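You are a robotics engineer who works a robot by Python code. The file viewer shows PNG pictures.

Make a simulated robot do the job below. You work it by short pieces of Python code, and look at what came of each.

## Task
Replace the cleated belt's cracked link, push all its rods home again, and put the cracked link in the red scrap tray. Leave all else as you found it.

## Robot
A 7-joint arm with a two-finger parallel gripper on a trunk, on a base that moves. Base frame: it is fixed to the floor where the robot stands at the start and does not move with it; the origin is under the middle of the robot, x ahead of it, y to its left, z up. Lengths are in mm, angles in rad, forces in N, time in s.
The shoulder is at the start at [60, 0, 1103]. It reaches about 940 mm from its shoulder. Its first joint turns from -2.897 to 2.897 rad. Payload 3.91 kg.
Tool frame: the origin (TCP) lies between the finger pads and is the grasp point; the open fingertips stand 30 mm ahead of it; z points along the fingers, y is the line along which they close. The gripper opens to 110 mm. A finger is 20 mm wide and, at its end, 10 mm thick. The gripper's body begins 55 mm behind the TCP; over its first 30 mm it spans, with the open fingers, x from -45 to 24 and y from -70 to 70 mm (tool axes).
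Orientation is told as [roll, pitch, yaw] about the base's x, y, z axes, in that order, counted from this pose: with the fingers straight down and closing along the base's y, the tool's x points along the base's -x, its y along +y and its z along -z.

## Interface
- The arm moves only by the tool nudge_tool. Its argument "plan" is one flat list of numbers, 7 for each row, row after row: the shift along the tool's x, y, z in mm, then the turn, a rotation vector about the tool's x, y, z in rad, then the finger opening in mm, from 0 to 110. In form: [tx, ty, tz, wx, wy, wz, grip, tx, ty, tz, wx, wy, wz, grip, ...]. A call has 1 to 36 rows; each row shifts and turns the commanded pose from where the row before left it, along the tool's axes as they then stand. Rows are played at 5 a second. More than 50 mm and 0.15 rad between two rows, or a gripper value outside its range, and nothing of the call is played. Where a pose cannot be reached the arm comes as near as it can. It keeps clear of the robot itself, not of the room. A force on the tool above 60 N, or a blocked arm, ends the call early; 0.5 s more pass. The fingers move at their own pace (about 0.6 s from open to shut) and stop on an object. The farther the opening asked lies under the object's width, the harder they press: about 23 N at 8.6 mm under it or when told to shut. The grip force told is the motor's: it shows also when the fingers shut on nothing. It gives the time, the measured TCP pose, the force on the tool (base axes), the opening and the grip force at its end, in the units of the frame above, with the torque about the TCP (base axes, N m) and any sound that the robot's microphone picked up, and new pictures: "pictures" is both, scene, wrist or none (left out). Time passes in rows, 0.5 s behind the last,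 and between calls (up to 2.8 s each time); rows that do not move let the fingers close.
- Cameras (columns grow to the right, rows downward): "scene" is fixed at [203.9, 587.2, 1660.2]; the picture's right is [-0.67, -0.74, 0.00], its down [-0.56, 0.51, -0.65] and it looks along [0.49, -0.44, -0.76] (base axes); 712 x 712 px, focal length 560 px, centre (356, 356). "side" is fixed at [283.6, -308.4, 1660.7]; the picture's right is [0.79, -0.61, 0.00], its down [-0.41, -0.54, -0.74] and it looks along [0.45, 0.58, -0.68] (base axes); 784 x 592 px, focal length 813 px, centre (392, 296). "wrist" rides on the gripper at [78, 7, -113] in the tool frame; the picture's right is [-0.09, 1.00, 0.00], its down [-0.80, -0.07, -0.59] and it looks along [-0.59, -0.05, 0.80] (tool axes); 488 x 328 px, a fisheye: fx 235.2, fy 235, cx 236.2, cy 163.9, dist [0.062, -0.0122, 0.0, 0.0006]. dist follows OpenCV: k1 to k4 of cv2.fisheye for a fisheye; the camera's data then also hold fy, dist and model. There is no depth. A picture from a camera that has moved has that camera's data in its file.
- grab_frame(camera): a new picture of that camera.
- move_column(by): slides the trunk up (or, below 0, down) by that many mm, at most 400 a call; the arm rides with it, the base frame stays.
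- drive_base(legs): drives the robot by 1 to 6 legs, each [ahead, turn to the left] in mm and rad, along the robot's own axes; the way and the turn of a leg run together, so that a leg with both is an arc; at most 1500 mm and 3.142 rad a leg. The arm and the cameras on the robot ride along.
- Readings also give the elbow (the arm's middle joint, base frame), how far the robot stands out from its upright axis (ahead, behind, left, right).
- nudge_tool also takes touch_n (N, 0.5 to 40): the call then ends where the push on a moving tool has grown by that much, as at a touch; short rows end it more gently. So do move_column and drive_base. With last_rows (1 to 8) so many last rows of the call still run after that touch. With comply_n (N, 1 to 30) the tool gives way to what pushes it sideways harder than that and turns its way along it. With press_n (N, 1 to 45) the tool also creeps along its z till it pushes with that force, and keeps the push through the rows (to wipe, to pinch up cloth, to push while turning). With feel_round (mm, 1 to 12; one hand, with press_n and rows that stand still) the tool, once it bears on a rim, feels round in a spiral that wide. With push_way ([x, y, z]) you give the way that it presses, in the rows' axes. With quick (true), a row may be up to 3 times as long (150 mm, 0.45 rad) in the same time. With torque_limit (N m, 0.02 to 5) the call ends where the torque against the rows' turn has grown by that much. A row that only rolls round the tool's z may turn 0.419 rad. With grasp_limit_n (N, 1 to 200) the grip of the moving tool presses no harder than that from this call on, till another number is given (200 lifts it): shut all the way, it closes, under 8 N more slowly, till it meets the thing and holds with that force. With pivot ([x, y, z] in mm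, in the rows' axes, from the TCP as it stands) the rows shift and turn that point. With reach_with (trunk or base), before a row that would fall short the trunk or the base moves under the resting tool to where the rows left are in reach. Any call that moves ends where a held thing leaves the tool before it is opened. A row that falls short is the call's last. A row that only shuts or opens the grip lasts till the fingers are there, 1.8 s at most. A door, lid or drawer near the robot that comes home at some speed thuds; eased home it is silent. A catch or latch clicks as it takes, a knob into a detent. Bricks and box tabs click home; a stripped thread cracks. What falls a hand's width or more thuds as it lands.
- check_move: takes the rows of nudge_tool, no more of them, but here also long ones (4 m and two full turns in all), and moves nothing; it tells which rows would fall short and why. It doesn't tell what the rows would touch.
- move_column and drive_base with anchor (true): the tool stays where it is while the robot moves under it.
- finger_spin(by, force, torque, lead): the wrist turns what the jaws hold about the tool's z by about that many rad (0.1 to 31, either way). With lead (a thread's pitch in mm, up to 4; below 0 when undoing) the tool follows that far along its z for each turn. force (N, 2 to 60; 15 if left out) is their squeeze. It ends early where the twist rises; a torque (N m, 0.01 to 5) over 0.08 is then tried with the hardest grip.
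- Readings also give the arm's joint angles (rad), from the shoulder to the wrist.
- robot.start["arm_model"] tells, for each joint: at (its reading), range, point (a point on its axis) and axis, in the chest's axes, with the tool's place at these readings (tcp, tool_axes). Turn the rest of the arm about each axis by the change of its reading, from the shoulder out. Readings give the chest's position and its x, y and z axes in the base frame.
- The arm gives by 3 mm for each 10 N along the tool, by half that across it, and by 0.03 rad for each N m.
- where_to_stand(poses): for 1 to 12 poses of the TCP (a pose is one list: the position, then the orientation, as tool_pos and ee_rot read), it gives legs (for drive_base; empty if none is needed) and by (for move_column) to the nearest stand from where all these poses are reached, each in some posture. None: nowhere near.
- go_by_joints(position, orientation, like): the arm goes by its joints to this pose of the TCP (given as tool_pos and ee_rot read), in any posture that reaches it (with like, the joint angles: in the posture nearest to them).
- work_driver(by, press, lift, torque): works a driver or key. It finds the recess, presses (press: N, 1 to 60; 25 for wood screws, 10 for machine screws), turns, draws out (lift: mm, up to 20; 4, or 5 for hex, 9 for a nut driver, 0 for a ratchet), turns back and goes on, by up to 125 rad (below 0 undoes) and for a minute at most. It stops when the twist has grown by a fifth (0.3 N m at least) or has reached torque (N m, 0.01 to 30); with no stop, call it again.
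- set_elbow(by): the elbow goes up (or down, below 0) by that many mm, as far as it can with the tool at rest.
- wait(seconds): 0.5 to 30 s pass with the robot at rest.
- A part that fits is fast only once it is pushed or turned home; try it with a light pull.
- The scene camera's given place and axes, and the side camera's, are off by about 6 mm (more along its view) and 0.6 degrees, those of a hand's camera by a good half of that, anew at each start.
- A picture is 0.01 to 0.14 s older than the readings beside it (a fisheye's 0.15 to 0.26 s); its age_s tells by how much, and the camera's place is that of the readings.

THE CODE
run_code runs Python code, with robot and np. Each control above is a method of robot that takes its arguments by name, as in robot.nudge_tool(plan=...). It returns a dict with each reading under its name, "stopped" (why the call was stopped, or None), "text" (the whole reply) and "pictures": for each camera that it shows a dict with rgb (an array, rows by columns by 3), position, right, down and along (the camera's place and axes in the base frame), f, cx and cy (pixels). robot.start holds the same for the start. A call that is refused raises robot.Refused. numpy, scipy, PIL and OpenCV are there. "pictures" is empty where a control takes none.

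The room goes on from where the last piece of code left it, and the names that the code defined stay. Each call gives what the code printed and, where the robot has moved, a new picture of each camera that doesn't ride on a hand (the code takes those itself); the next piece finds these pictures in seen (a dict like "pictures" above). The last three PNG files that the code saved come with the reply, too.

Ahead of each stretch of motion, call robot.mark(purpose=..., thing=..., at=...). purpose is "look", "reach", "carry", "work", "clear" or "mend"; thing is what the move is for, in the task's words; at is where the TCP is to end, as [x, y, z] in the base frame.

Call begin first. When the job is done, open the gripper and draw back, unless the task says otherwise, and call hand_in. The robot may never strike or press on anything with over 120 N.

Request:
begin()

```text
The code runs in /workdir/runs/start0.
t: 0.0
tool_pos: [424.5, -209.2, 1111.4]
ee_rot: [0.0, -0.003, 0.001]
contact_force: [0.4, 0.4, -0.3]
moment: [0.01, 0.01, 0.0]
opening: 110.0
finger_force: 0.1
joint angles: [0.202, 0.188, -0.356, 1.953, 0.077, 1.012, -0.595]
elbow: [162.1, -32.4, 1467.3]
trunk travel left (down, up): [-548.0, 62.0]
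robot x, y, heading: [-0.5, 1.4, 0.001]
stands out: [483.0, 250.0, 270.0, 279.0]
chest position: [-0.4, 0.5, 1102.0]
chest axes: [[1.0, 0.0, 0.0], [0.0, 1.0, 0.0], [0.0, 0.0, 1.0]]
at 0 s; pictures: scene, side
```

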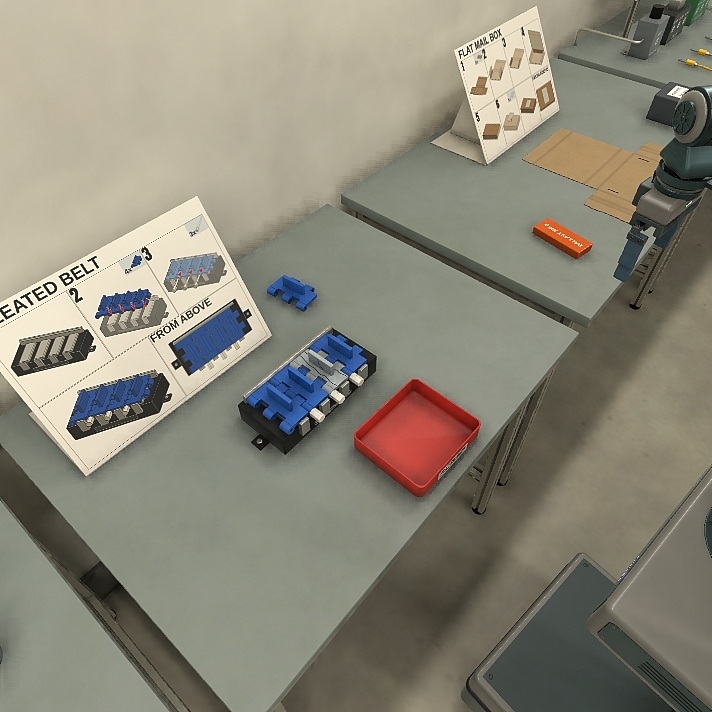

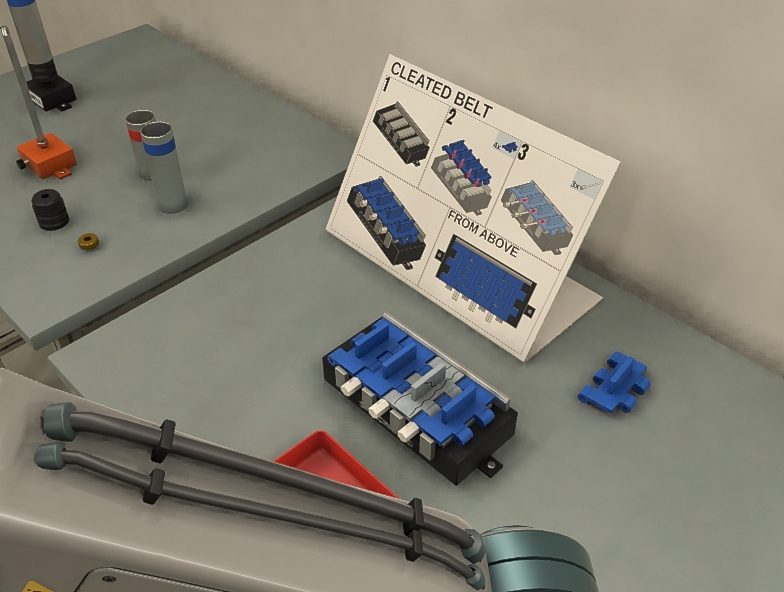

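```python
from PIL import Image
import cv2, json
print(robot.start.keys())
print(robot.start['arm_model'])
P0=robot.start['pictures']
for k,v in P0.items():
    print(k,{a:(b if a!='rgb' else b.shape) for a,b in v.items()})
def crop(p,box,s,name):
    im=Image.fromarray(p['rgb']).crop(box)
    im=im.resize((int(im.width*s),int(im.height*s)),Image.LANCZOS); im.save(name)
crop(P0['scene'],(220,260,400,470),5,'a.png')
crop(P0['side'],(305,295,535,495),5,'b.png')
crop(P0['side'],(320,45,630,370),3.5,'c.png')
```

```text
dict_keys(['stopped', 'text', 't', 'tool_pos', 'ee_rot', 'contact_force', 'moment', 'opening', 'finger_force', 'joint angles', 'elbow', 'trunk travel left (down, up)', 'robot x, y, heading', 'stands out', 'chest position', 'chest axes', 'pictures', 'arm_model'])
{'at': [0.20263, 0.18902, -0.35692, 1.95267, 0.07749, 1.01299, -0.59463], 'range': [[-2.86234, 2.86234], [-1.46608, 2.05949], [-2.56563, 2.56563], [0.03491, 2.56563], [-2.86234, 2.86234], [-2.00713, 2.00713], [-3.00197, 3.00197]], 'point': [[60.0, 0.0, -159.9], [60.0, 0.0, 0.1], [80.9, -4.3, 112.0], [161.3, -34.3, 366.6], [258.2, -96.3, 339.3], [425.4, -209.4, 213.3], [425.4, -209.4, 143.3]], 'axis': [[0.0, 0.0, -1.0], [0.2012, 0.9795, 0.0], [0.184, -0.0378, 0.9822], [0.5246, 0.8488, -0.0656], [0.7028, -0.4753, -0.5294], [0.5602, 0.8283, 0.0], [0.0, 0.0001, -1.0]], 'slides': [False, False, False, False, False, False, False], 'tcp': [425.4, -209.4, 8.3], 'tool_axes': [[-1.0, 0.0, 0.0], [0.0, 1.0, 0.0001], [0.0, 0.0001, -1.0]]}
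scene {'position': array([ 203.9,  587.2, 1660.2]), 'right': array([-0.6683, -0.7439,  0.    ]), 'down': array([-0.5624,  0.5052, -0.6546]), 'along': array([ 0.487 , -0.4374, -0.756 ]), 'f': 560.4, 'cx': 356.0, 'cy': 356.0, 'age_s': 0.049, 'rgb': (712, 712, 3)}
wrist {'position': array([ 346.9, -202.8, 1224.2]), 'right': array([0.0882, 0.9961, 0.0011]), 'down': array([ 0.8008, -0.0716,  0.5946]), 'along': array([ 0.5924, -0.0515, -0.804 ]), 'f': 235.2, 'cx': 236.2, 'cy': 163.9, 'fy': 235.0, 'dist': array([ 0.062 , -0.0122,  0.    ,  0.0006]), 'model': 'fisheye', 'age_s': 0.223, 'rgb': (328, 488, 3)}
side {'position': array([ 283.6, -308.4, 1660.7]), 'right': array([ 0.7926, -0.6098,  0.    ]), 'down': array([-0.4133, -0.5372, -0.7353]), 'along': array([ 0.4483,  0.5828, -0.6778]), 'f': 813.3, 'cx': 392.0, 'cy': 296.0, 'age_s': 0.035, 'rgb': (592, 784, 3)}
at 0 s; pictures: a.png, b.png, c.png
```

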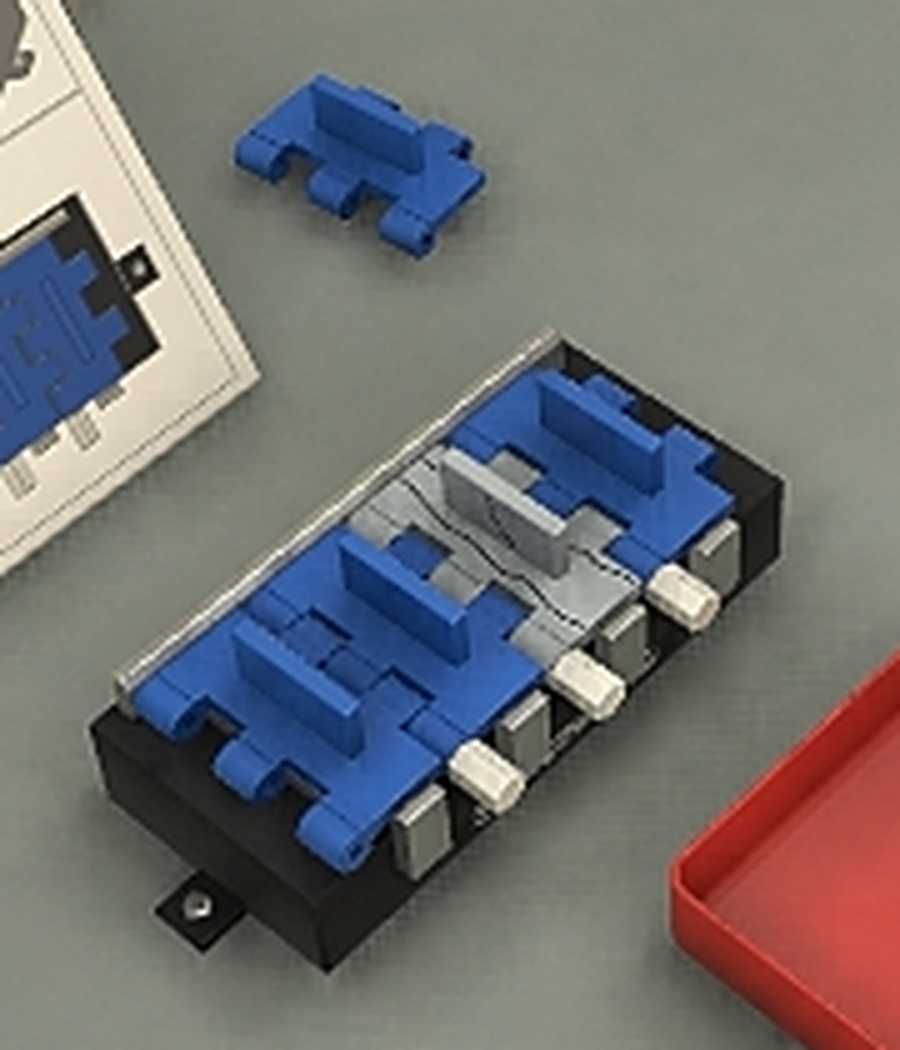

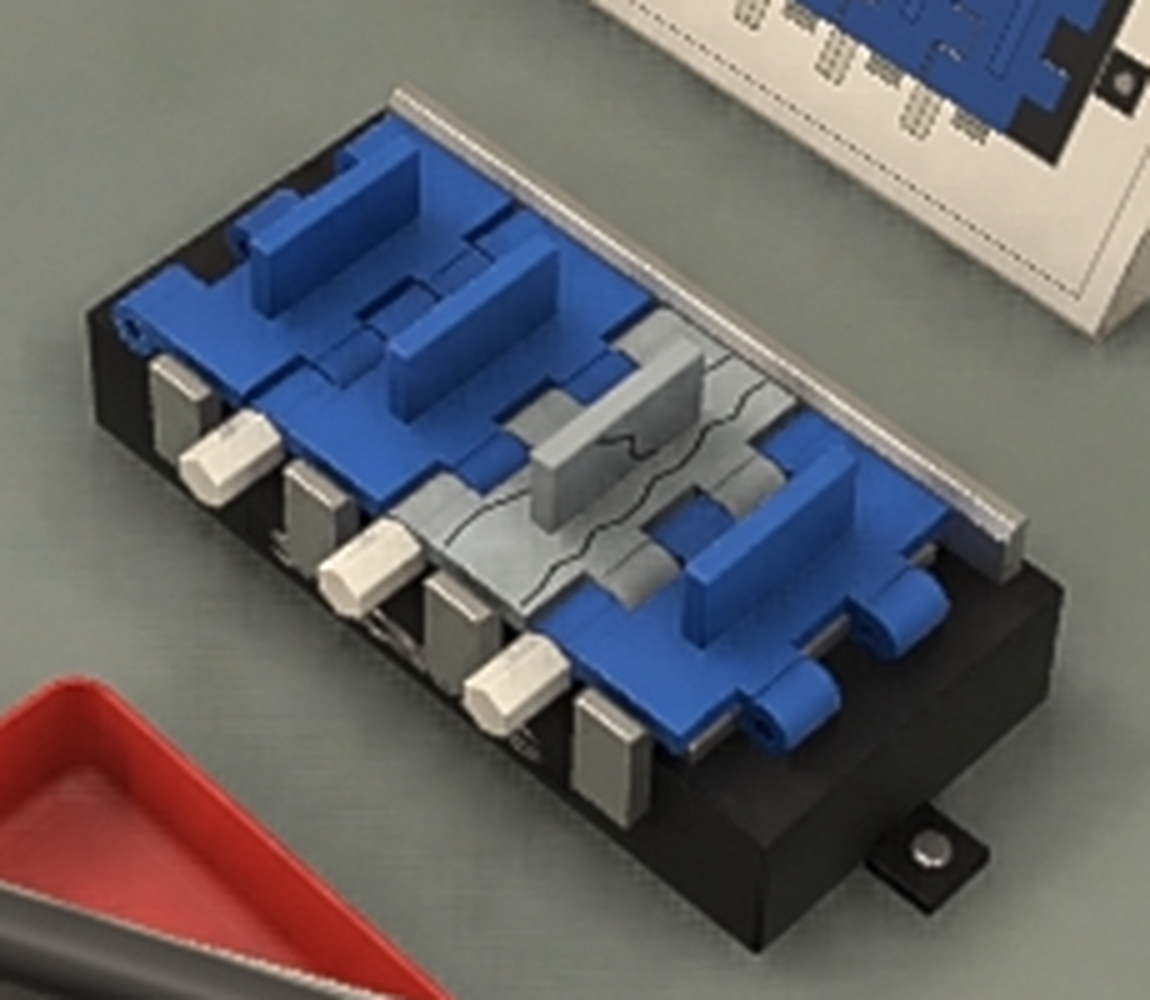

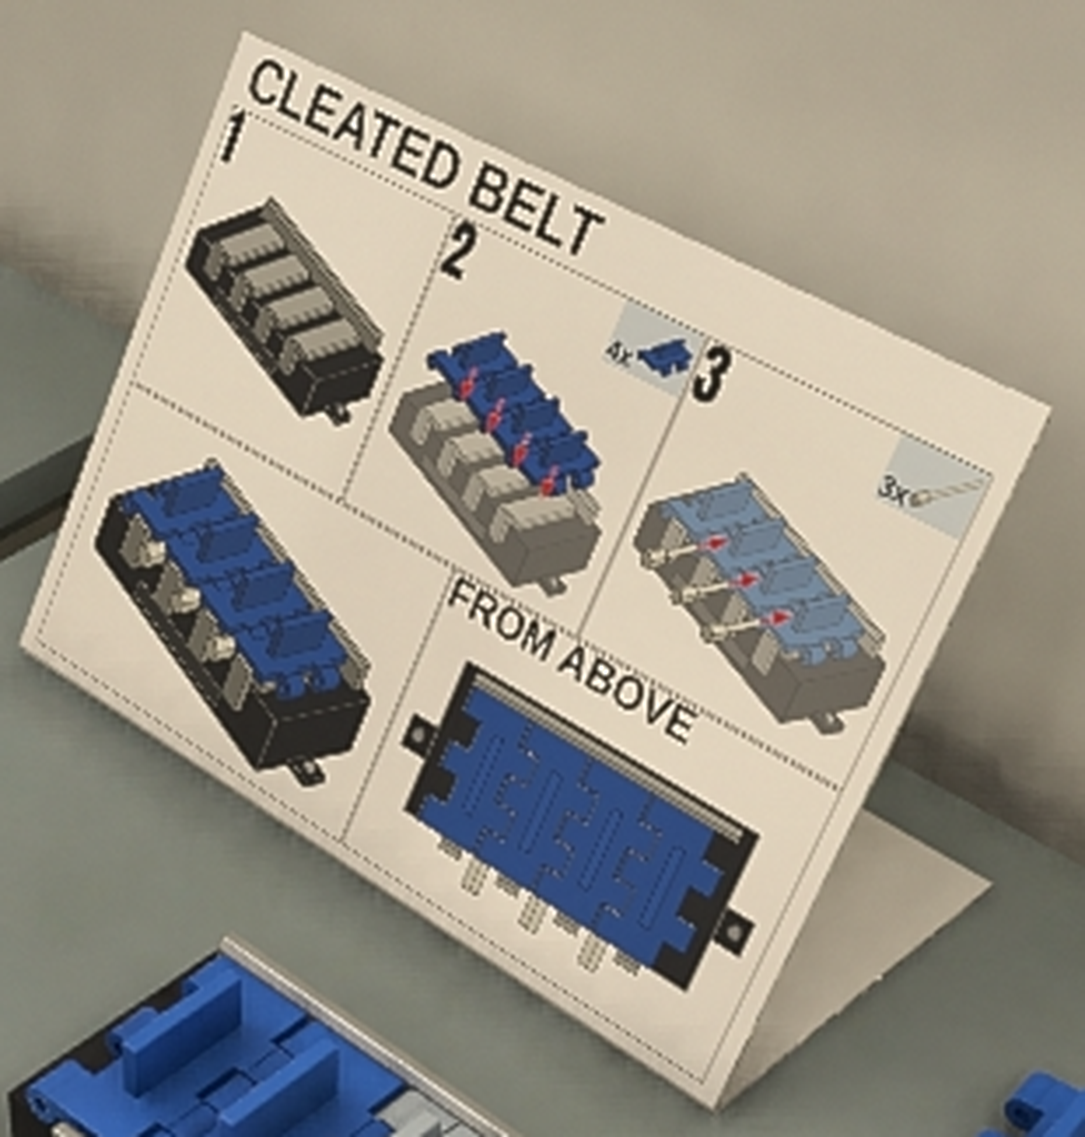

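```python
def ray(p,u,v):
    if p.get('model')=='fisheye':
        K=np.array([[p['f'],0,p['cx']],[0,p['fy'],p['cy']],[0,0,1.]])
        x,y=cv2.fisheye.undistortPoints(np.array([[[u,v]]],float),K,np.array(p['dist'],float))[0,0]
    else:
        x=(u-p['cx'])/p['f']; y=(v-p['cy'])/p['f']
    d=x*p['right']+y*p['down']+p['along']
    return np.array(p['position'],float), d/np.linalg.norm(d)
def tri(rays):
    A=np.zeros((3,3));b=np.zeros(3)
    for o,d in rays:
        M=np.eye(3)-np.outer(d,d);A+=M;b+=M@o
    X=np.linalg.solve(A,b)
    return X,[np.linalg.norm(np.cross(X-o,d)) for o,d in rays]
def proj(p,X):
    X=np.atleast_2d(X)-p['position']
    c=np.stack([X@p['right'],X@p['down'],X@p['along']],1)
    if p.get('model')=='fisheye':
        r=np.hypot(c[:,0],c[:,1]);th=np.arctan2(r,c[:,2]);k=p['dist']
        td=th*(1+k[0]*th**2+k[1]*th**4+k[2]*th**6+k[3]*th**8)
        return np.stack([p['cx']+p['f']*td*c[:,0]/r,p['cy']+p['fy']*td*c[:,1]/r],1)
    return np.stack([p['cx']+p['f']*c[:,0]/c[:,2],p['cy']+p['f']*c[:,1]/c[:,2]],1)
def onz(p,u,v,z):
    o,d=ray(p,u,v);return o+d*(z-o[2])/d[2]
sc=P0['scene'];sd=P0['side']
A=lambda u,v:(220+u/5-.5,260+v/5-.5)
B=lambda u,v:(305+u/5-.5,295+v/5-.5)
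pts={'rod1':((505,792),(200,482)),'rod2':((607,699),(340,594)),'rod3':((705,612),(485,714)),
'c1near':((355,708),(259,243)),'c1far':((241,624),(410,143)),
'c2near':((462,617),(398,347)),'c2far':((346,537),(549,239)),
'c3near':((562,532),(541,458)),'c3far':((449,452),(694,346)),
'c4near':((657,447),(696,574)),'c4far':((547,372),(848,454)),
'railL':((120,683),(398,92)),'railR':((555,330),(1020,520)),
'jigNL_top':((325,900),(88,315)),'jigNL_bot':((328,970),(97,420)),'jigNR_top':((783,480),(762,845)),'jigNR_bot':((780,555),(759,952)),
}
for k,(a,b) in pts.items():
    X,e=tri([ray(sc,*A(*a)),ray(sd,*B(*b))]);print(k,X.round(1),np.round(e,1))
crop(P0['side'],(565,340,665,425),9,'a.png')
crop(P0['scene'],(255,262,330,322),12,'b.png')
crop(P0['scene'],(340,365,495,505),6,'c.png')
```

```text
rod1 [650.3 267.7 869. ] [0.1 0.1]
rod2 [656.5 216.3 869.5] [0.2 0.2]
rod3 [662.1 165.  870. ] [0.2 0.2]
c1near [690.8 297.8 905.1] [1.3 1.3]
c1far [745.4 304.6 903.7] [0.7 0.7]
c2near [697.1 246.9 905.1] [1.4 1.4]
c2far [752.2 254.3 903.9] [0.8 0.8]
c3near [703.2 196.7 904.7] [1.2 1.2]
c3far [758.  202.8 904.5] [0.2 0.2]
c4near [709.9 145.7 905.1] [0.7 0.7]
c4far [764.  151.6 905.6] [0.3 0.3]
railL [769.7 342.2 879.5] [0.7 0.7]
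railR [796.  122.4 883.9] [1.3 1.3]
jigNL_top [661.6 337.6 863.2] [1.3 1.3]
jigNL_bot [663.4 340.  818.2] [0.9 0.9]
jigNR_top [692.5  98.  864.8] [0.4 0.4]
jigNR_bot [693.6  97.4 819.7] [1.1 1.1]
at 0 s; pictures: a.png, b.png, c.png
```

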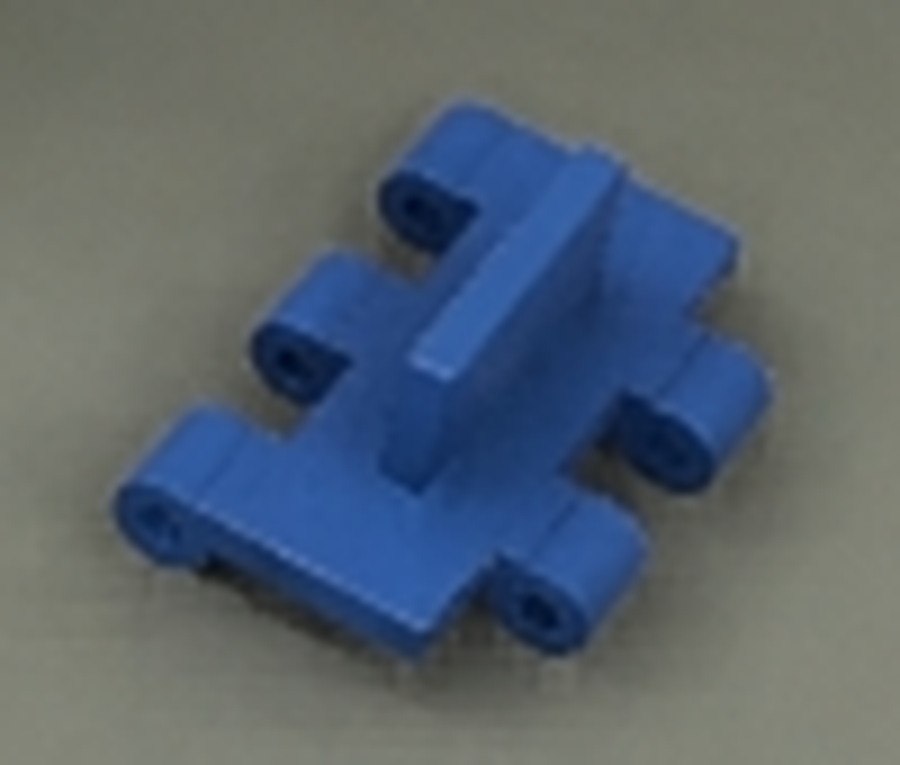

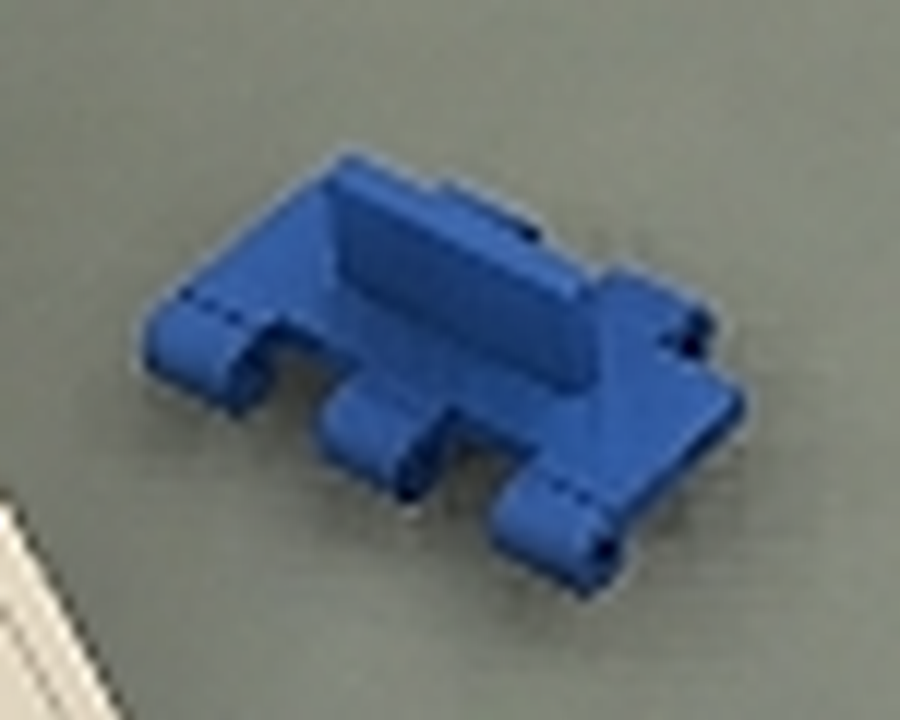

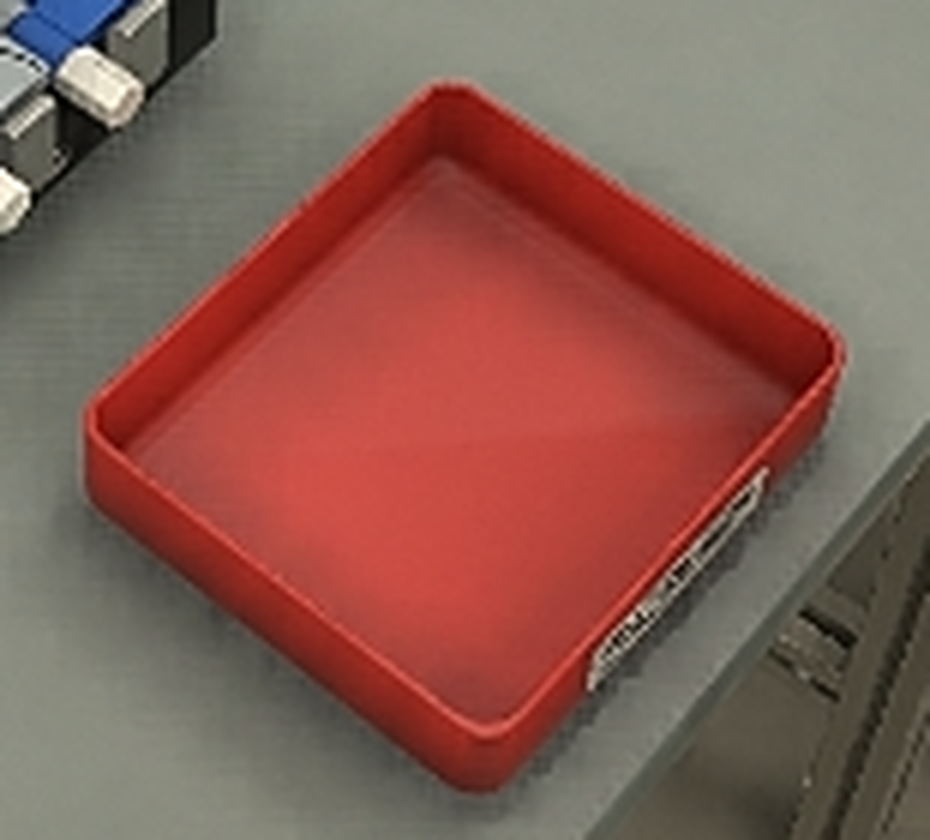

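```python
crop(P0['wrist'],(0,0,488,328),2.5,'a.png')
S1=lambda u,v:(565+u/9-.5,340+v/9-.5)
S2=lambda u,v:(255+u/12-.5,262+v/12-.5)
for k,(a,b) in {'sp_near':((587,290),(430,367)),'sp_far':((340,165),(605,155)),'sp_cornerNR':((745,400),(415,630)),'holeNL':((603,550),(155,520))}.items():
    X,e=tri([ray(sc,*S2(*a)),ray(sd,*S1(*b))]);print(k,X.round(1),np.round(e,1))
T=lambda u,v:(340+u/6-.5,365+v/6-.5)
X,e=tri([ray(sc,*T(90,415)),ray(sd,*B(85,680))]);print('tray FL',X,e)
for uv in [(90,415),(447,82),(843,355),(487,735)]: print(onz(sc,*T(*uv),X[2]).round(1))
for uv in [(577,334),(330,205),(268,712)]: print('table',onz(sc,*uv,819).round(1))
print('sign', tri([ray(sc,271,336),ray(sd,525,361)]), tri([ray(sc,197,197),ray(sd,620,162)]), tri([ray(sc,87,475),ray(sd,326,230)]))
```

```text
sp_near [940.9  75.5 860.5] [0.6 0.6]
sp_far [995.2  88.2 860.5] [0.5 0.5]
sp_cornerNR [922.8  55.8 834. ] [0.2 0.2]
holeNL [913.3  95.9 828.7] [0.5 0.5]
tray FL [594.93335975 240.62111691 857.37926828] [np.float64(1.34534655846306), np.float64(1.3453465584629503)]
[593.4 240.8 857.4]
[610.1  79.6 857.4]
[464.7  67.1 857.4]
[449.8 229.4 857.4]
table [ 486.7 -277.4  819. ]
table [1175.6 -195.1  819. ]
table [372.4 587.5 819. ]
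sign (array([904.11454846, 193.68456623, 819.38695455]), [np.float64(1.4967035922598497), np.float64(1.4967035922596492)]) (array([1052.09605411,  212.18600817, 1081.62415524]), [np.float64(0.09012714147372862), np.float64(0.09012714147364725)]) (array([852.19517547, 612.60961485, 818.0691474 ]), [np.float64(0.47020364232862544), np.float64(0.47020364232841433)])
at 0 s; pictures: a.png
```

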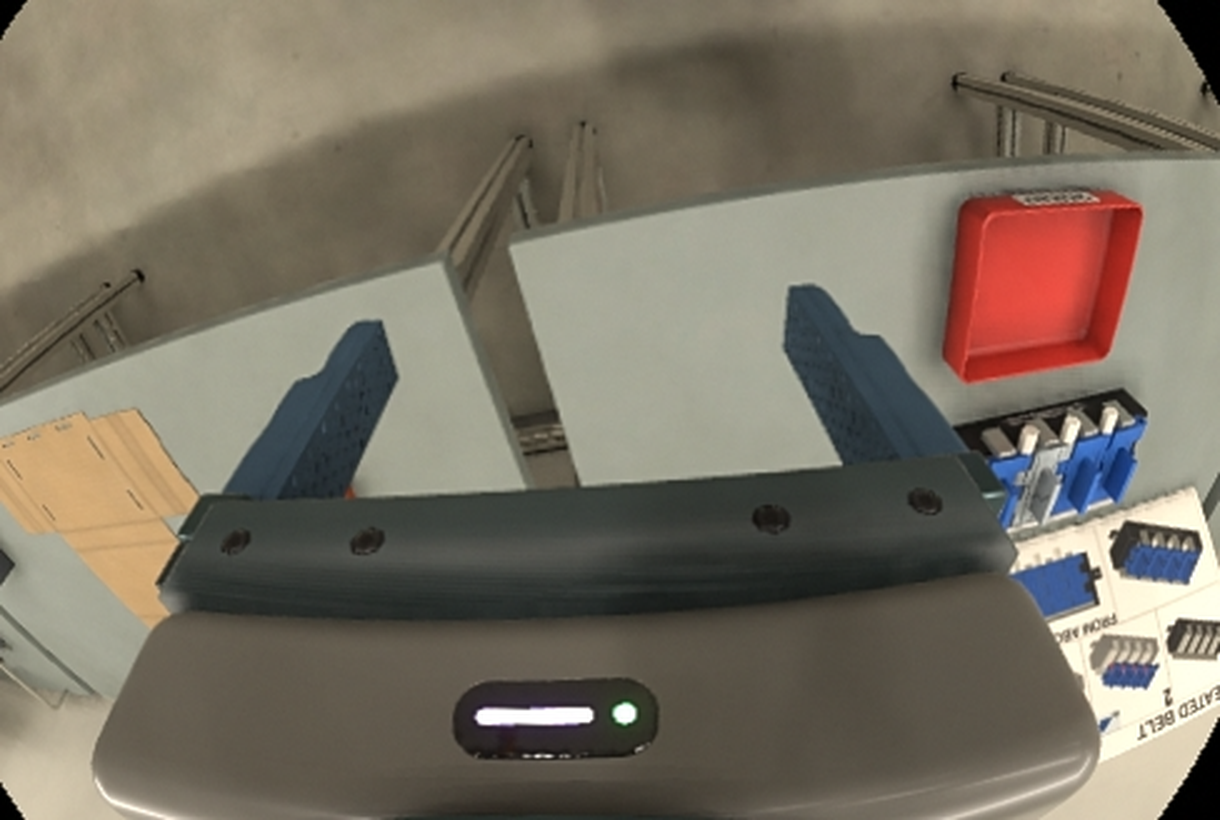

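```python
from scipy.spatial.transform import Rotation as Rot, Slerp
R0=np.diag([-1.,1,-1])
def Rof(rpy): return Rot.from_euler('xyz',rpy).as_matrix()@R0
def rpyof(R): return Rot.from_matrix(R@R0.T).as_euler('xyz')
yaw=np.radians(7.0); phi=np.radians(18)
poses=[[962,81,862,0,-phi,np.radians(13)],[962,81,960,0,-phi,np.radians(13)],[725,199,906,0,-phi,yaw],[655,216,890,0,-phi,yaw],[540,202,890,0,-phi,yaw],[530,154,865,0,-phi,yaw],[560,330,848,0,-phi,yaw]]
r=robot.where_to_stand(poses=poses);print(r['text'] if isinstance(r,dict) else r)
for z in (150,250,350): print(z,onz(sc,582,553,z).round(),onz(sc,465,700,z).round())
print('leg',onz(sc,478,512,0).round(),onz(sc,503,484,0).round())
print('chest',onz(sc,588,620,1100).round(),onz(sc,588,620,900).round())
```

```text
legs: [[0.0, -0.321], [237.2, 0.0], [0.0, 0.321]]
by: 0.0
150 [ 234. -270.  150.] [219. 232. 150.]
250 [ 232. -213.  250.] [218. 256. 250.]
350 [ 230. -157.  350.] [217. 279. 350.]
leg [ 531. -225.    0.] [ 540. -361.    0.]
chest [ 175.  320. 1100.] [165. 225. 900.]
at 0 s; pictures: scene, side
```

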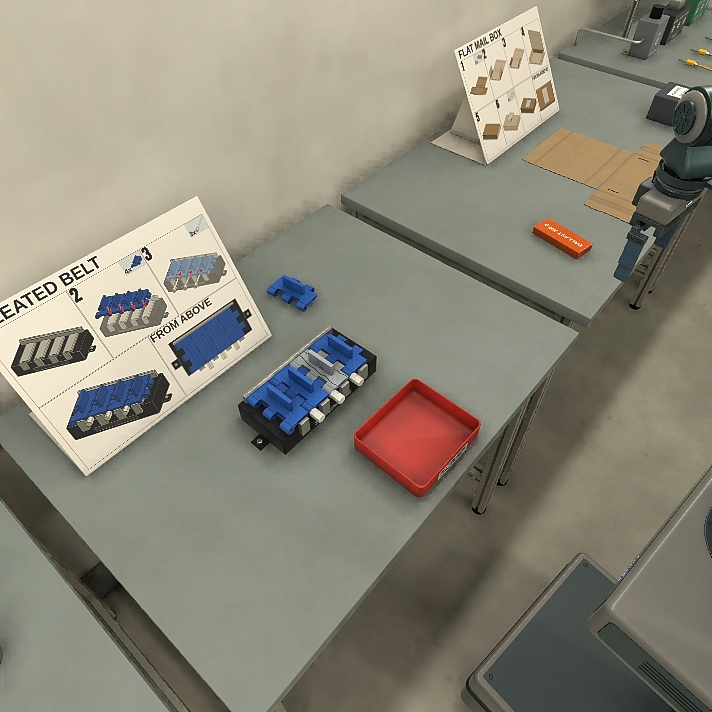

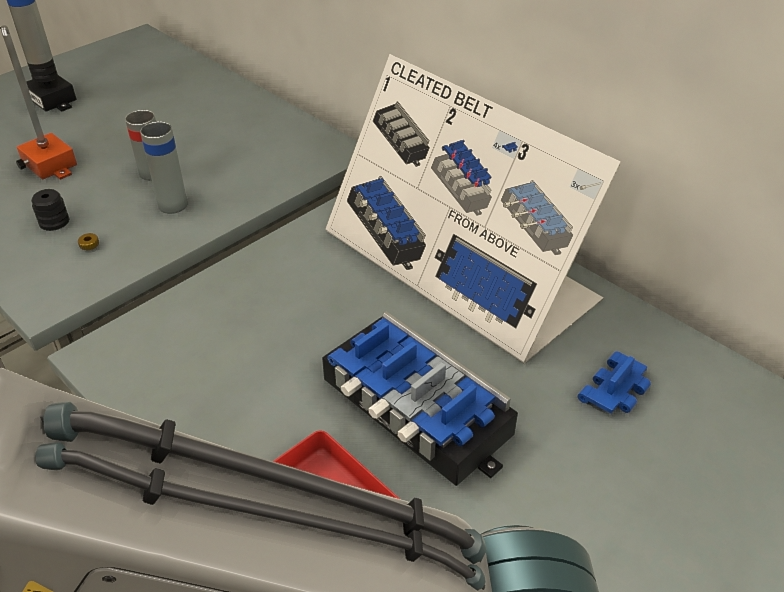

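```python
def rows_between(poses,grips):
    out=[]
    for (p0,Ra),(p1,Rb),g in zip(poses[:-1],poses[1:],grips):
        out+=list(Ra.T@(np.array(p1)-p0))+list(Rot.from_matrix(Ra.T@Rb).as_rotvec())+[g]
    return [float(x) for x in out]
st=robot.start
cur=(np.array(st['tool_pos']),Rof(st['ee_rot']))
for d in (150,175,200):
    sh=np.array([d,0,0])
    seq=[[640,214,960,0,-phi,yaw],poses[3],poses[4],poses[6],[725,199,980,0,-phi,yaw],poses[2],[725,199,980,0,-phi,yaw],poses[5],poses[1],poses[0]]
    ps=[cur]+[(np.array(q[:3])-sh,Rof(q[3:])) for q in seq]
    try:
        r=robot.check_move(plan=rows_between(ps,[40]*len(seq)));print(d,r['text'])
    except Exception as e: print(d,e)
```

```text
150 every row is in reach
175 would fall short: row 8 (row 8: joint 4 at its end (1 is at the shoulder); short by 5.0 mm and 0.0 rad; another posture of the arm reaches the last pose; with reach_with the robot looks for a place from which the rows are in reach)
200 would fall short: row 8 (row 8: joint 4 at its end (1 is at the shoulder); short by 33.0 mm and 0.0 rad; another posture of the arm reaches the last pose; with reach_with the robot looks for a place from which the rows are in reach)
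at 0 s; pictures: scene, side
```

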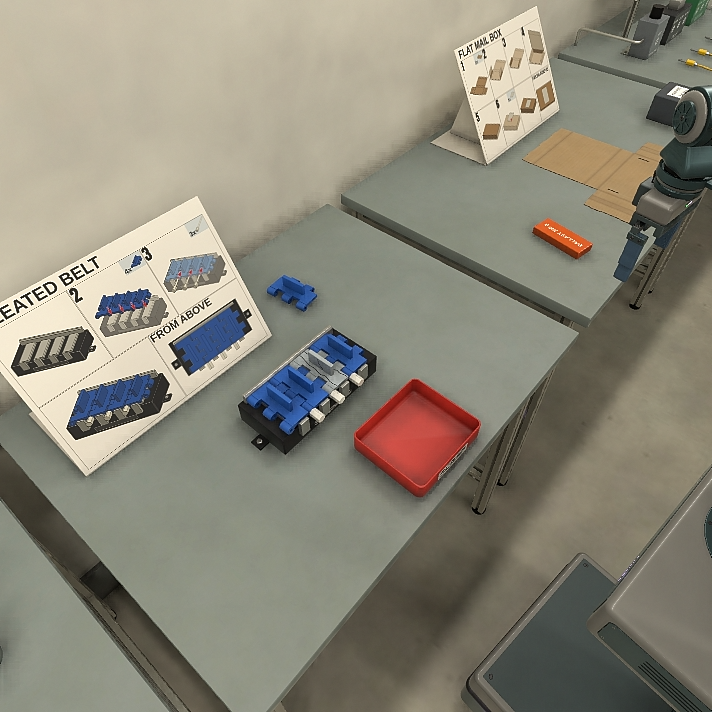

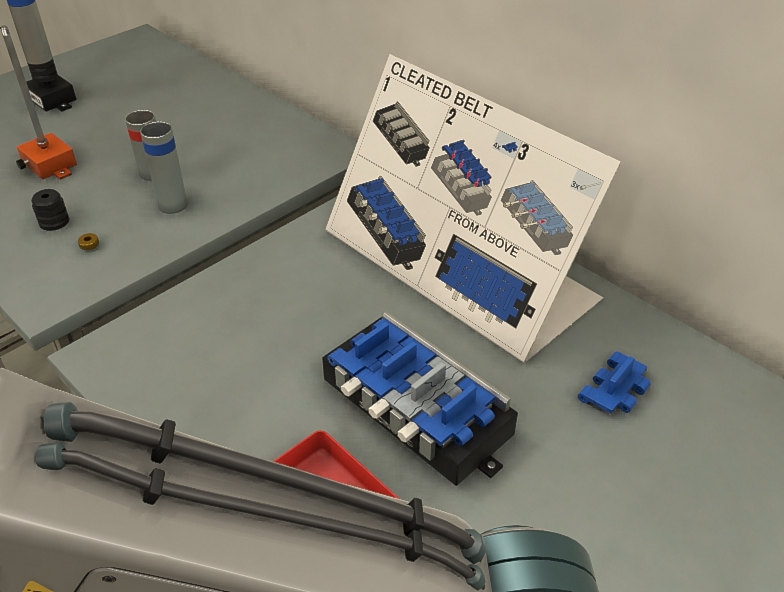

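```python
robot.mark(purpose="reach",thing="the belt's middle rod",at=[655,216,890])
r=robot.drive_base(legs=[[150,0]]);print(r['text'])
last=r
```

```text
t: 1.6
tool_pos: [574.1, -209.9, 1109.9]
ee_rot: [0.0, -0.003, 0.001]
contact_force: [-0.7, 0.3, 0.5]
moment: [0.01, 0.01, -0.03]
opening: 110.0
finger_force: 0.1
joint angles: [0.202, 0.188, -0.356, 1.953, 0.077, 1.012, -0.595]
elbow: [308.7, -34.5, 1470.1]
trunk travel left (down, up): [-548.0, 62.0]
robot x, y, heading: [148.6, -0.4, 0.001]
stands out: [483.0, 250.0, 270.0, 279.0]
chest position: [148.7, -0.8, 1102.9]
chest axes: [[1.0, 0.0, -0.0003], [0.0, 1.0, 0.0], [0.0003, 0.0, 1.0]]
at 2 s; pictures: scene, side
```

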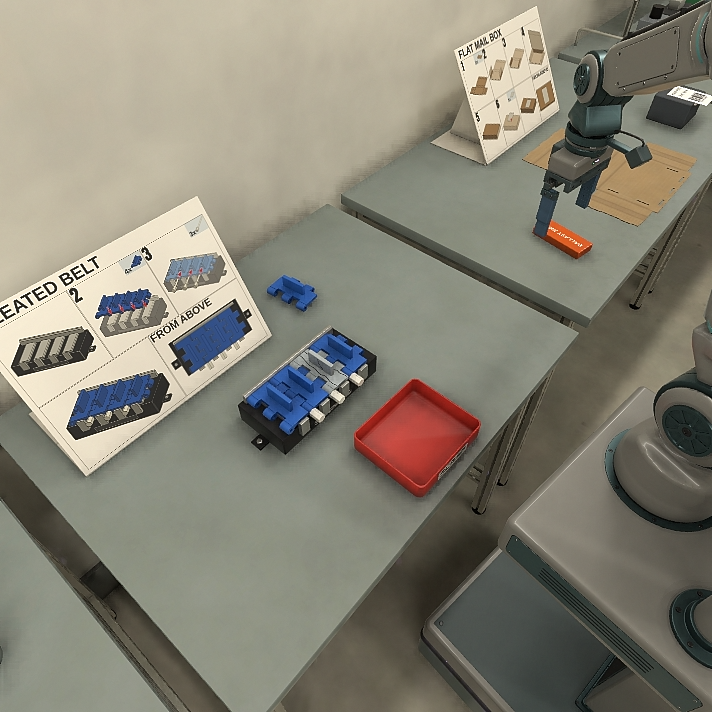

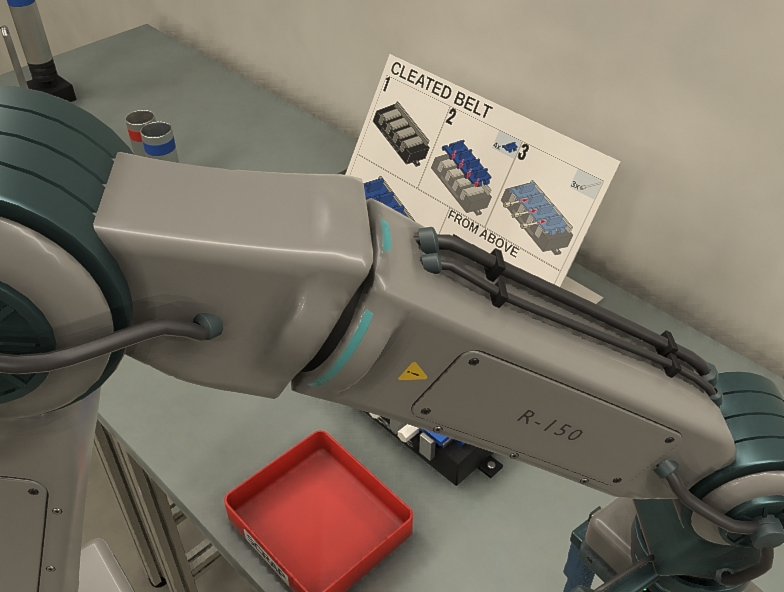

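```python
LOG=[]
class C: pass
cmd=C(); cmd.p=np.array([574.5,-209.6,1110.5]); cmd.R=Rof([0,-0.001,0.001]); cmd.g=110.
def curve(P,rad):
    P=[np.array(p,float) for p in P]; pts=[P[0]]; key=[0.]
    for i in range(1,len(P)-1):
        a,b,c=P[i-1],P[i],P[i+1]
        r1=min(rad,np.linalg.norm(b-a)*(.5 if i>1 else .9)); r2=min(rad,np.linalg.norm(c-b)*(.5 if i<len(P)-2 else .9))
        s=b+(a-b)/max(np.linalg.norm(a-b),1e-9)*r1; e=b+(c-b)/max(np.linalg.norm(c-b),1e-9)*r2
        for t in np.linspace(0,1,21):
            pts.append((1-t)**2*s+2*t*(1-t)*b+t*t*e); key.append(i+(t-.5)*2*(r1/np.linalg.norm(b-a) if t<.5 else r2/np.linalg.norm(c-b)))
    pts.append(P[-1]); key.append(len(P)-1.)
    return np.array(pts),np.maximum.accumulate(np.array(key))
def make(wps,step=40,rad=40,ease=True,astep=0.11,hold=0):
    P=[cmd.p]+[w[0] for w in wps]; Rs=[cmd.R]+[w[1] for w in wps]; G=[cmd.g]+[w[2] for w in wps]
    pts,key=curve(P,rad)
    s=np.r_[0,np.cumsum(np.linalg.norm(np.diff(pts,axis=0),axis=1)+1e-7)]
    sl=Slerp(np.arange(len(P)),Rot.from_matrix(np.array(Rs)))
    n=max(1,int(np.ceil(s[-1]/step)))
    while True:
        if ease and n>=2:
            w=np.minimum(1,np.minimum(np.arange(1,n+1),np.arange(n,0,-1))/2.6); 
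        else: w=np.ones(n)
        f=np.cumsum(w)/w.sum()*s[-1]
        pp=np.stack([np.interp(f,s,pts[:,i]) for i in range(3)],1); kk=np.clip(np.interp(f,s,key),0,len(P)-1)
        RR=sl(kk).as_matrix(); gg=np.interp(kk,np.arange(len(P)),G)
        poses=[(cmd.p,cmd.R)]+list(zip(pp,RR))+[(pp[-1],RR[-1])]*hold
        rows=np.array(rows_between(poses,list(gg)+[gg[-1]]*hold)).reshape(-1,7)
        if np.linalg.norm(rows[:,:3],axis=1).max()<=step+1e-6 and np.linalg.norm(rows[:,3:6],axis=1).max()<=astep: break
        n+=1
    return rows,poses
def show(r):
    p=np.array(r['tool_pos']);R=Rof(r['ee_rot'])
    print('t',r['t'],'stop',r['stopped'],'pos',p,'rot',r['ee_rot'],'F',r['contact_force'],'M',r['moment'],'open',r['opening'],r['finger_force'])
    print('   cmd',cmd.p.round(1),rpyof(cmd.R).round(3),'d',(p-cmd.p).round(1))
    for l in r['text'].split('\n'):
        if not l.startswith(('t:','tool_pos','ee_rot','contact_force:','moment','opening','finger_force','elbow','trunk','robot x','stands','chest')): print('   ',l)
def go(wps,step=40,rad=40,ease=True,hold=0,astep=0.11,**kw):
    global last
    rows,poses=make(wps,step,rad,ease,astep,hold)
    r=robot.nudge_tool(plan=[float(x) for x in rows.ravel()],**kw)
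    if r['stopped'] or 'comply_n' in kw or 'press_n' in kw:
        cmd.p=np.array(r['tool_pos']);cmd.R=Rof(r['ee_rot'])
    else: cmd.p,cmd.R=poses[-1]
    cmd.g=rows[-1,6]; last=r; LOG.append(r); show(r); return r
def grip(g,n=1,**kw):
    global last
    r=robot.nudge_tool(plan=[0,0,0,0,0,0,float(g)]*n,**kw); cmd.g=g; last=r; LOG.append(r); show(r); return r
W={}
def shot(name,s=2.5,fn='w.png'):
    p=robot.grab_frame(camera='wrist')['pictures']['wrist']; W[name]=p; crop(p,(0,0,488,230),s,fn); return p
Rr=Rof([0,-phi,yaw])
r=go([([598,185,990],Rr,45)],step=48)
p=shot('A',3)
```

```text
t 4.4 stop None pos [597.3 184.8 989.3] rot [0.004, -0.313, 0.12] F [-0.9, -0.7, -0.5] M [-0.02, -0.03, -0.01] open 45.2 0.0
   cmd [598. 185. 990.] [-0.    -0.314  0.122] d [-0.7 -0.2 -0.7]
    joint angles: [-0.607, 0.295, -0.127, 2.26, -0.243, 0.304, 0.592]
    joints allow a turn about the tool's z of: [3.665, -4.538]
at 4 s; pictures: scene, side, w.png
```

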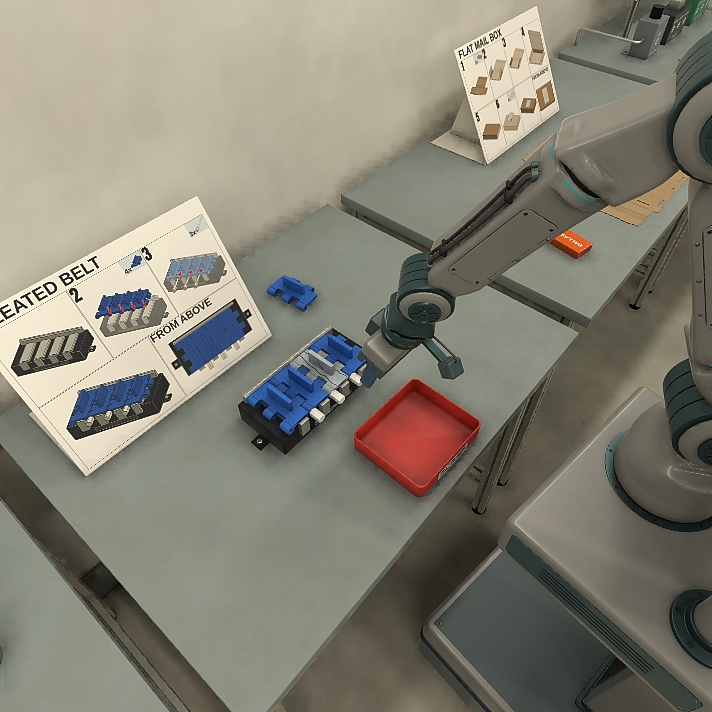

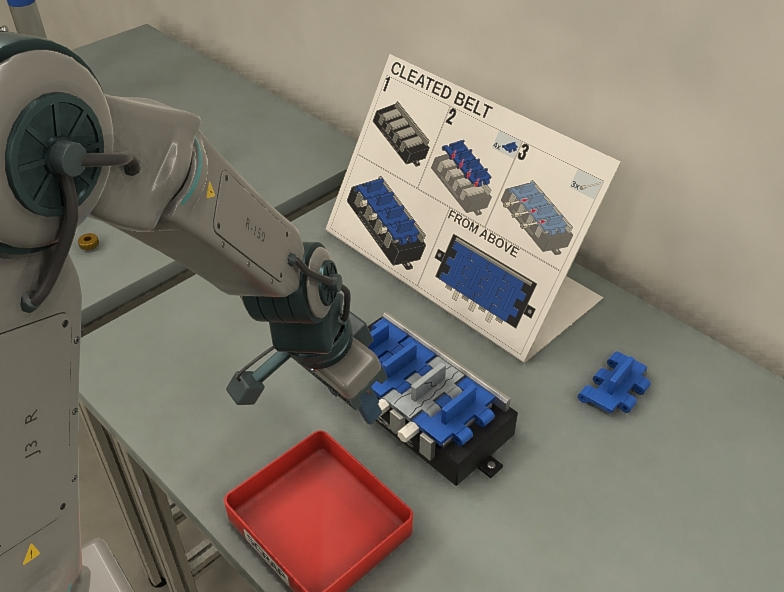

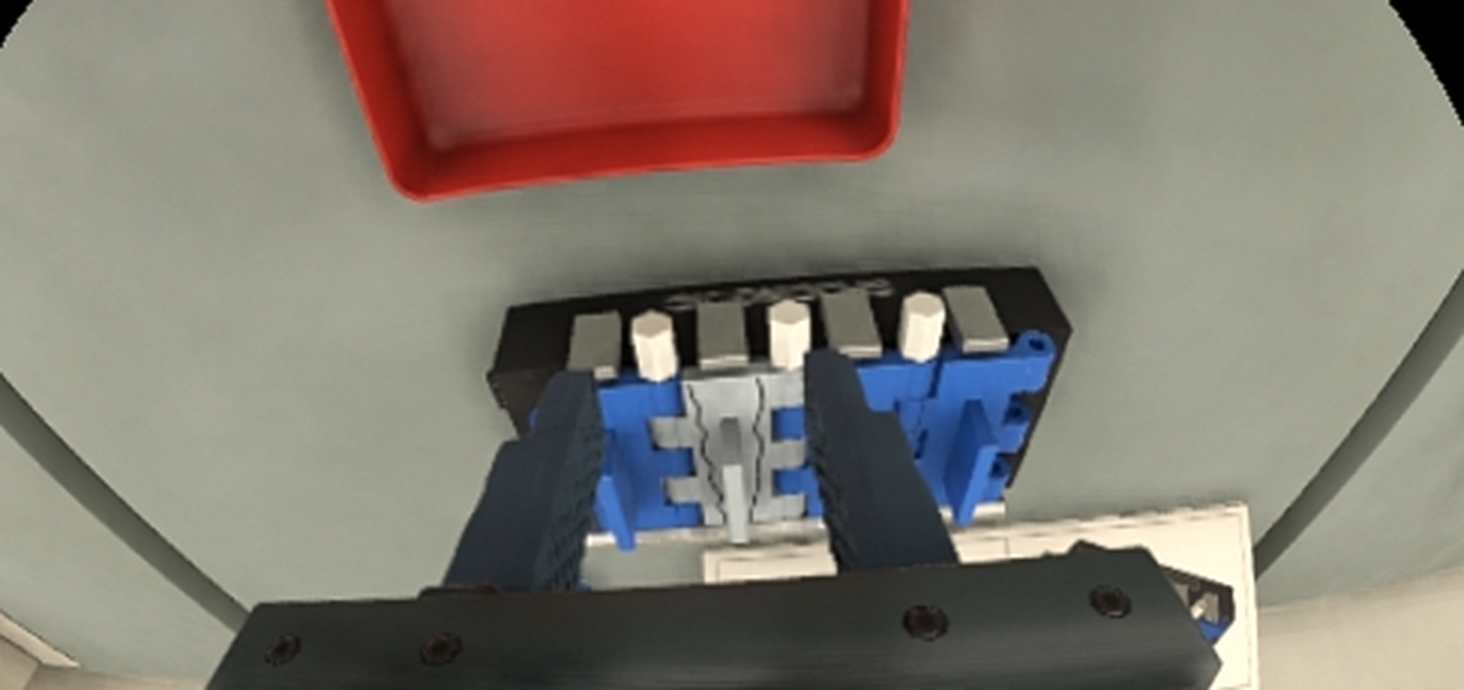

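```python
from PIL import ImageDraw
def overlay(p,box,s,name,points=(),lines=(),col=(255,255,0),flip=False):
    im=Image.fromarray(p['rgb']).crop(box); im=im.resize((int(im.width*s),int(im.height*s)),Image.BICUBIC); d=ImageDraw.Draw(im)
    f=lambda q:((q[0]+.5-box[0])*s,(q[1]+.5-box[1])*s)
    for X in points:
        x,y=f(proj(p,X)[0]); d.line([x-6,y,x+6,y],fill=(255,0,255));d.line([x,y-6,x,y+6],fill=(255,0,255))
    for L in lines:
        L=np.array(L); Q=np.vstack([np.linspace(a,b,8) for a,b in zip(L[:-1],L[1:])])
        d.line([f(q) for q in proj(p,Q)],fill=col)
    if flip: im=im.rotate(180)
    if name: im.save(name)
    return im
T3={k:tri([ray(sc,*A(*a)),ray(sd,*B(*b))])[0] for k,(a,b) in pts.items()}
overlay(W['A'],(155,80,365,195),7,'a.png',points=list(T3.values()))
print(W['A']['position'],W['A']['along'],W['A']['right'])
```

```text
[ 489.2  177.9 1072.9] [ 0.8113  0.0472 -0.5826] [-0.0369  0.9988  0.0296]
at 4 s; pictures: a.png
```

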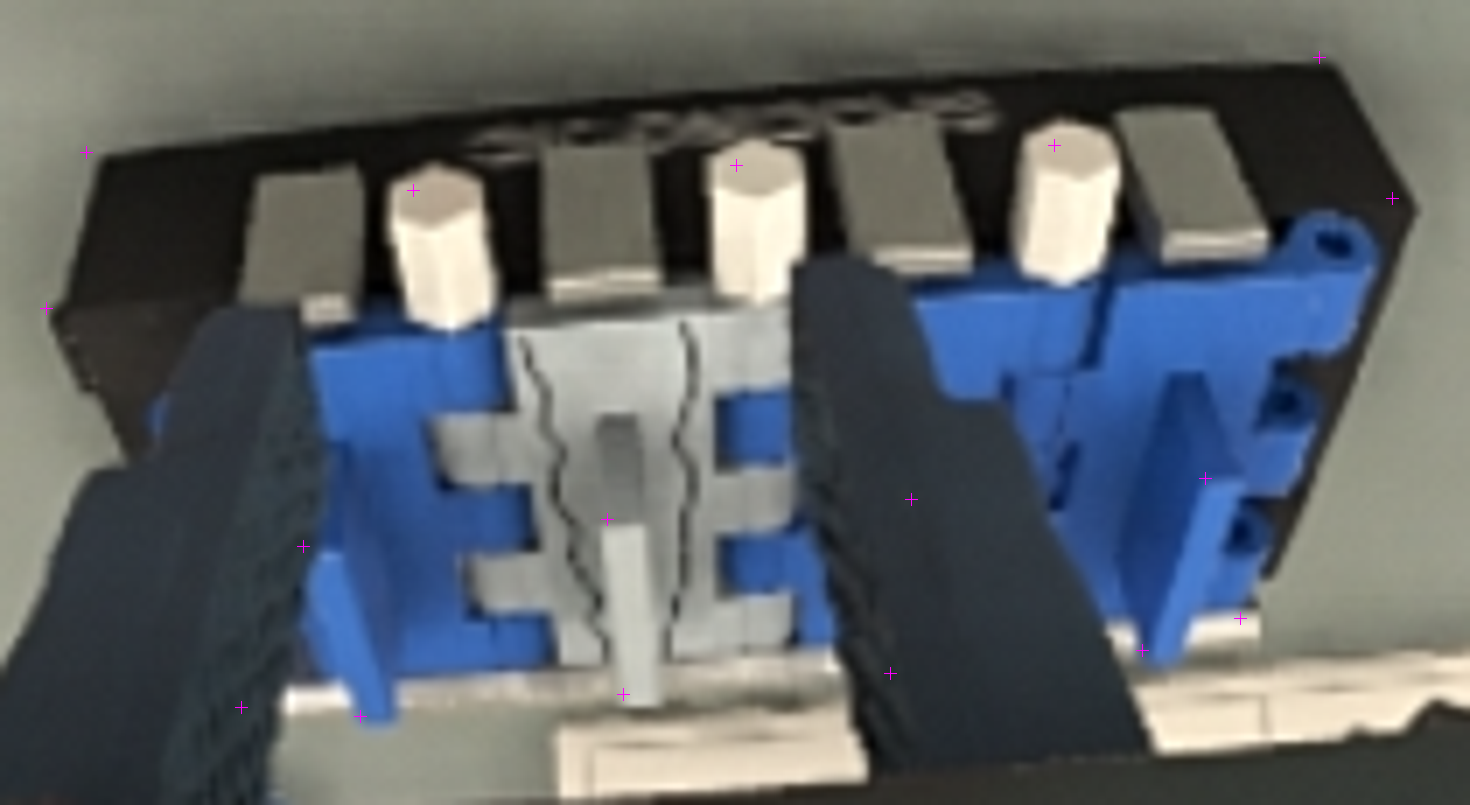

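```python
r=go([([640,217.5,930],Rr,32)],step=30)
p=shot('B',3)
overlay(W['B'],(120,50,360,195),6,'a.png',points=list(T3.values()))
```

```text
t 5.8 stop None pos [640.  218.1 929.6] rot [0.0, -0.308, 0.121] F [-1.0, 0.3, -0.6] M [0.01, 0.01, -0.02] open 32.1 0.0
   cmd [640.  217.5 930. ] [-0.    -0.314  0.122] d [ 0.   0.6 -0.4]
    joint angles: [-0.628, 0.527, -0.131, 2.112, -0.234, 0.23, 0.625]
    joints allow a turn about the tool's z of: [3.665, -4.538]
at 6 s; pictures: scene, side, w.png, a.png
```

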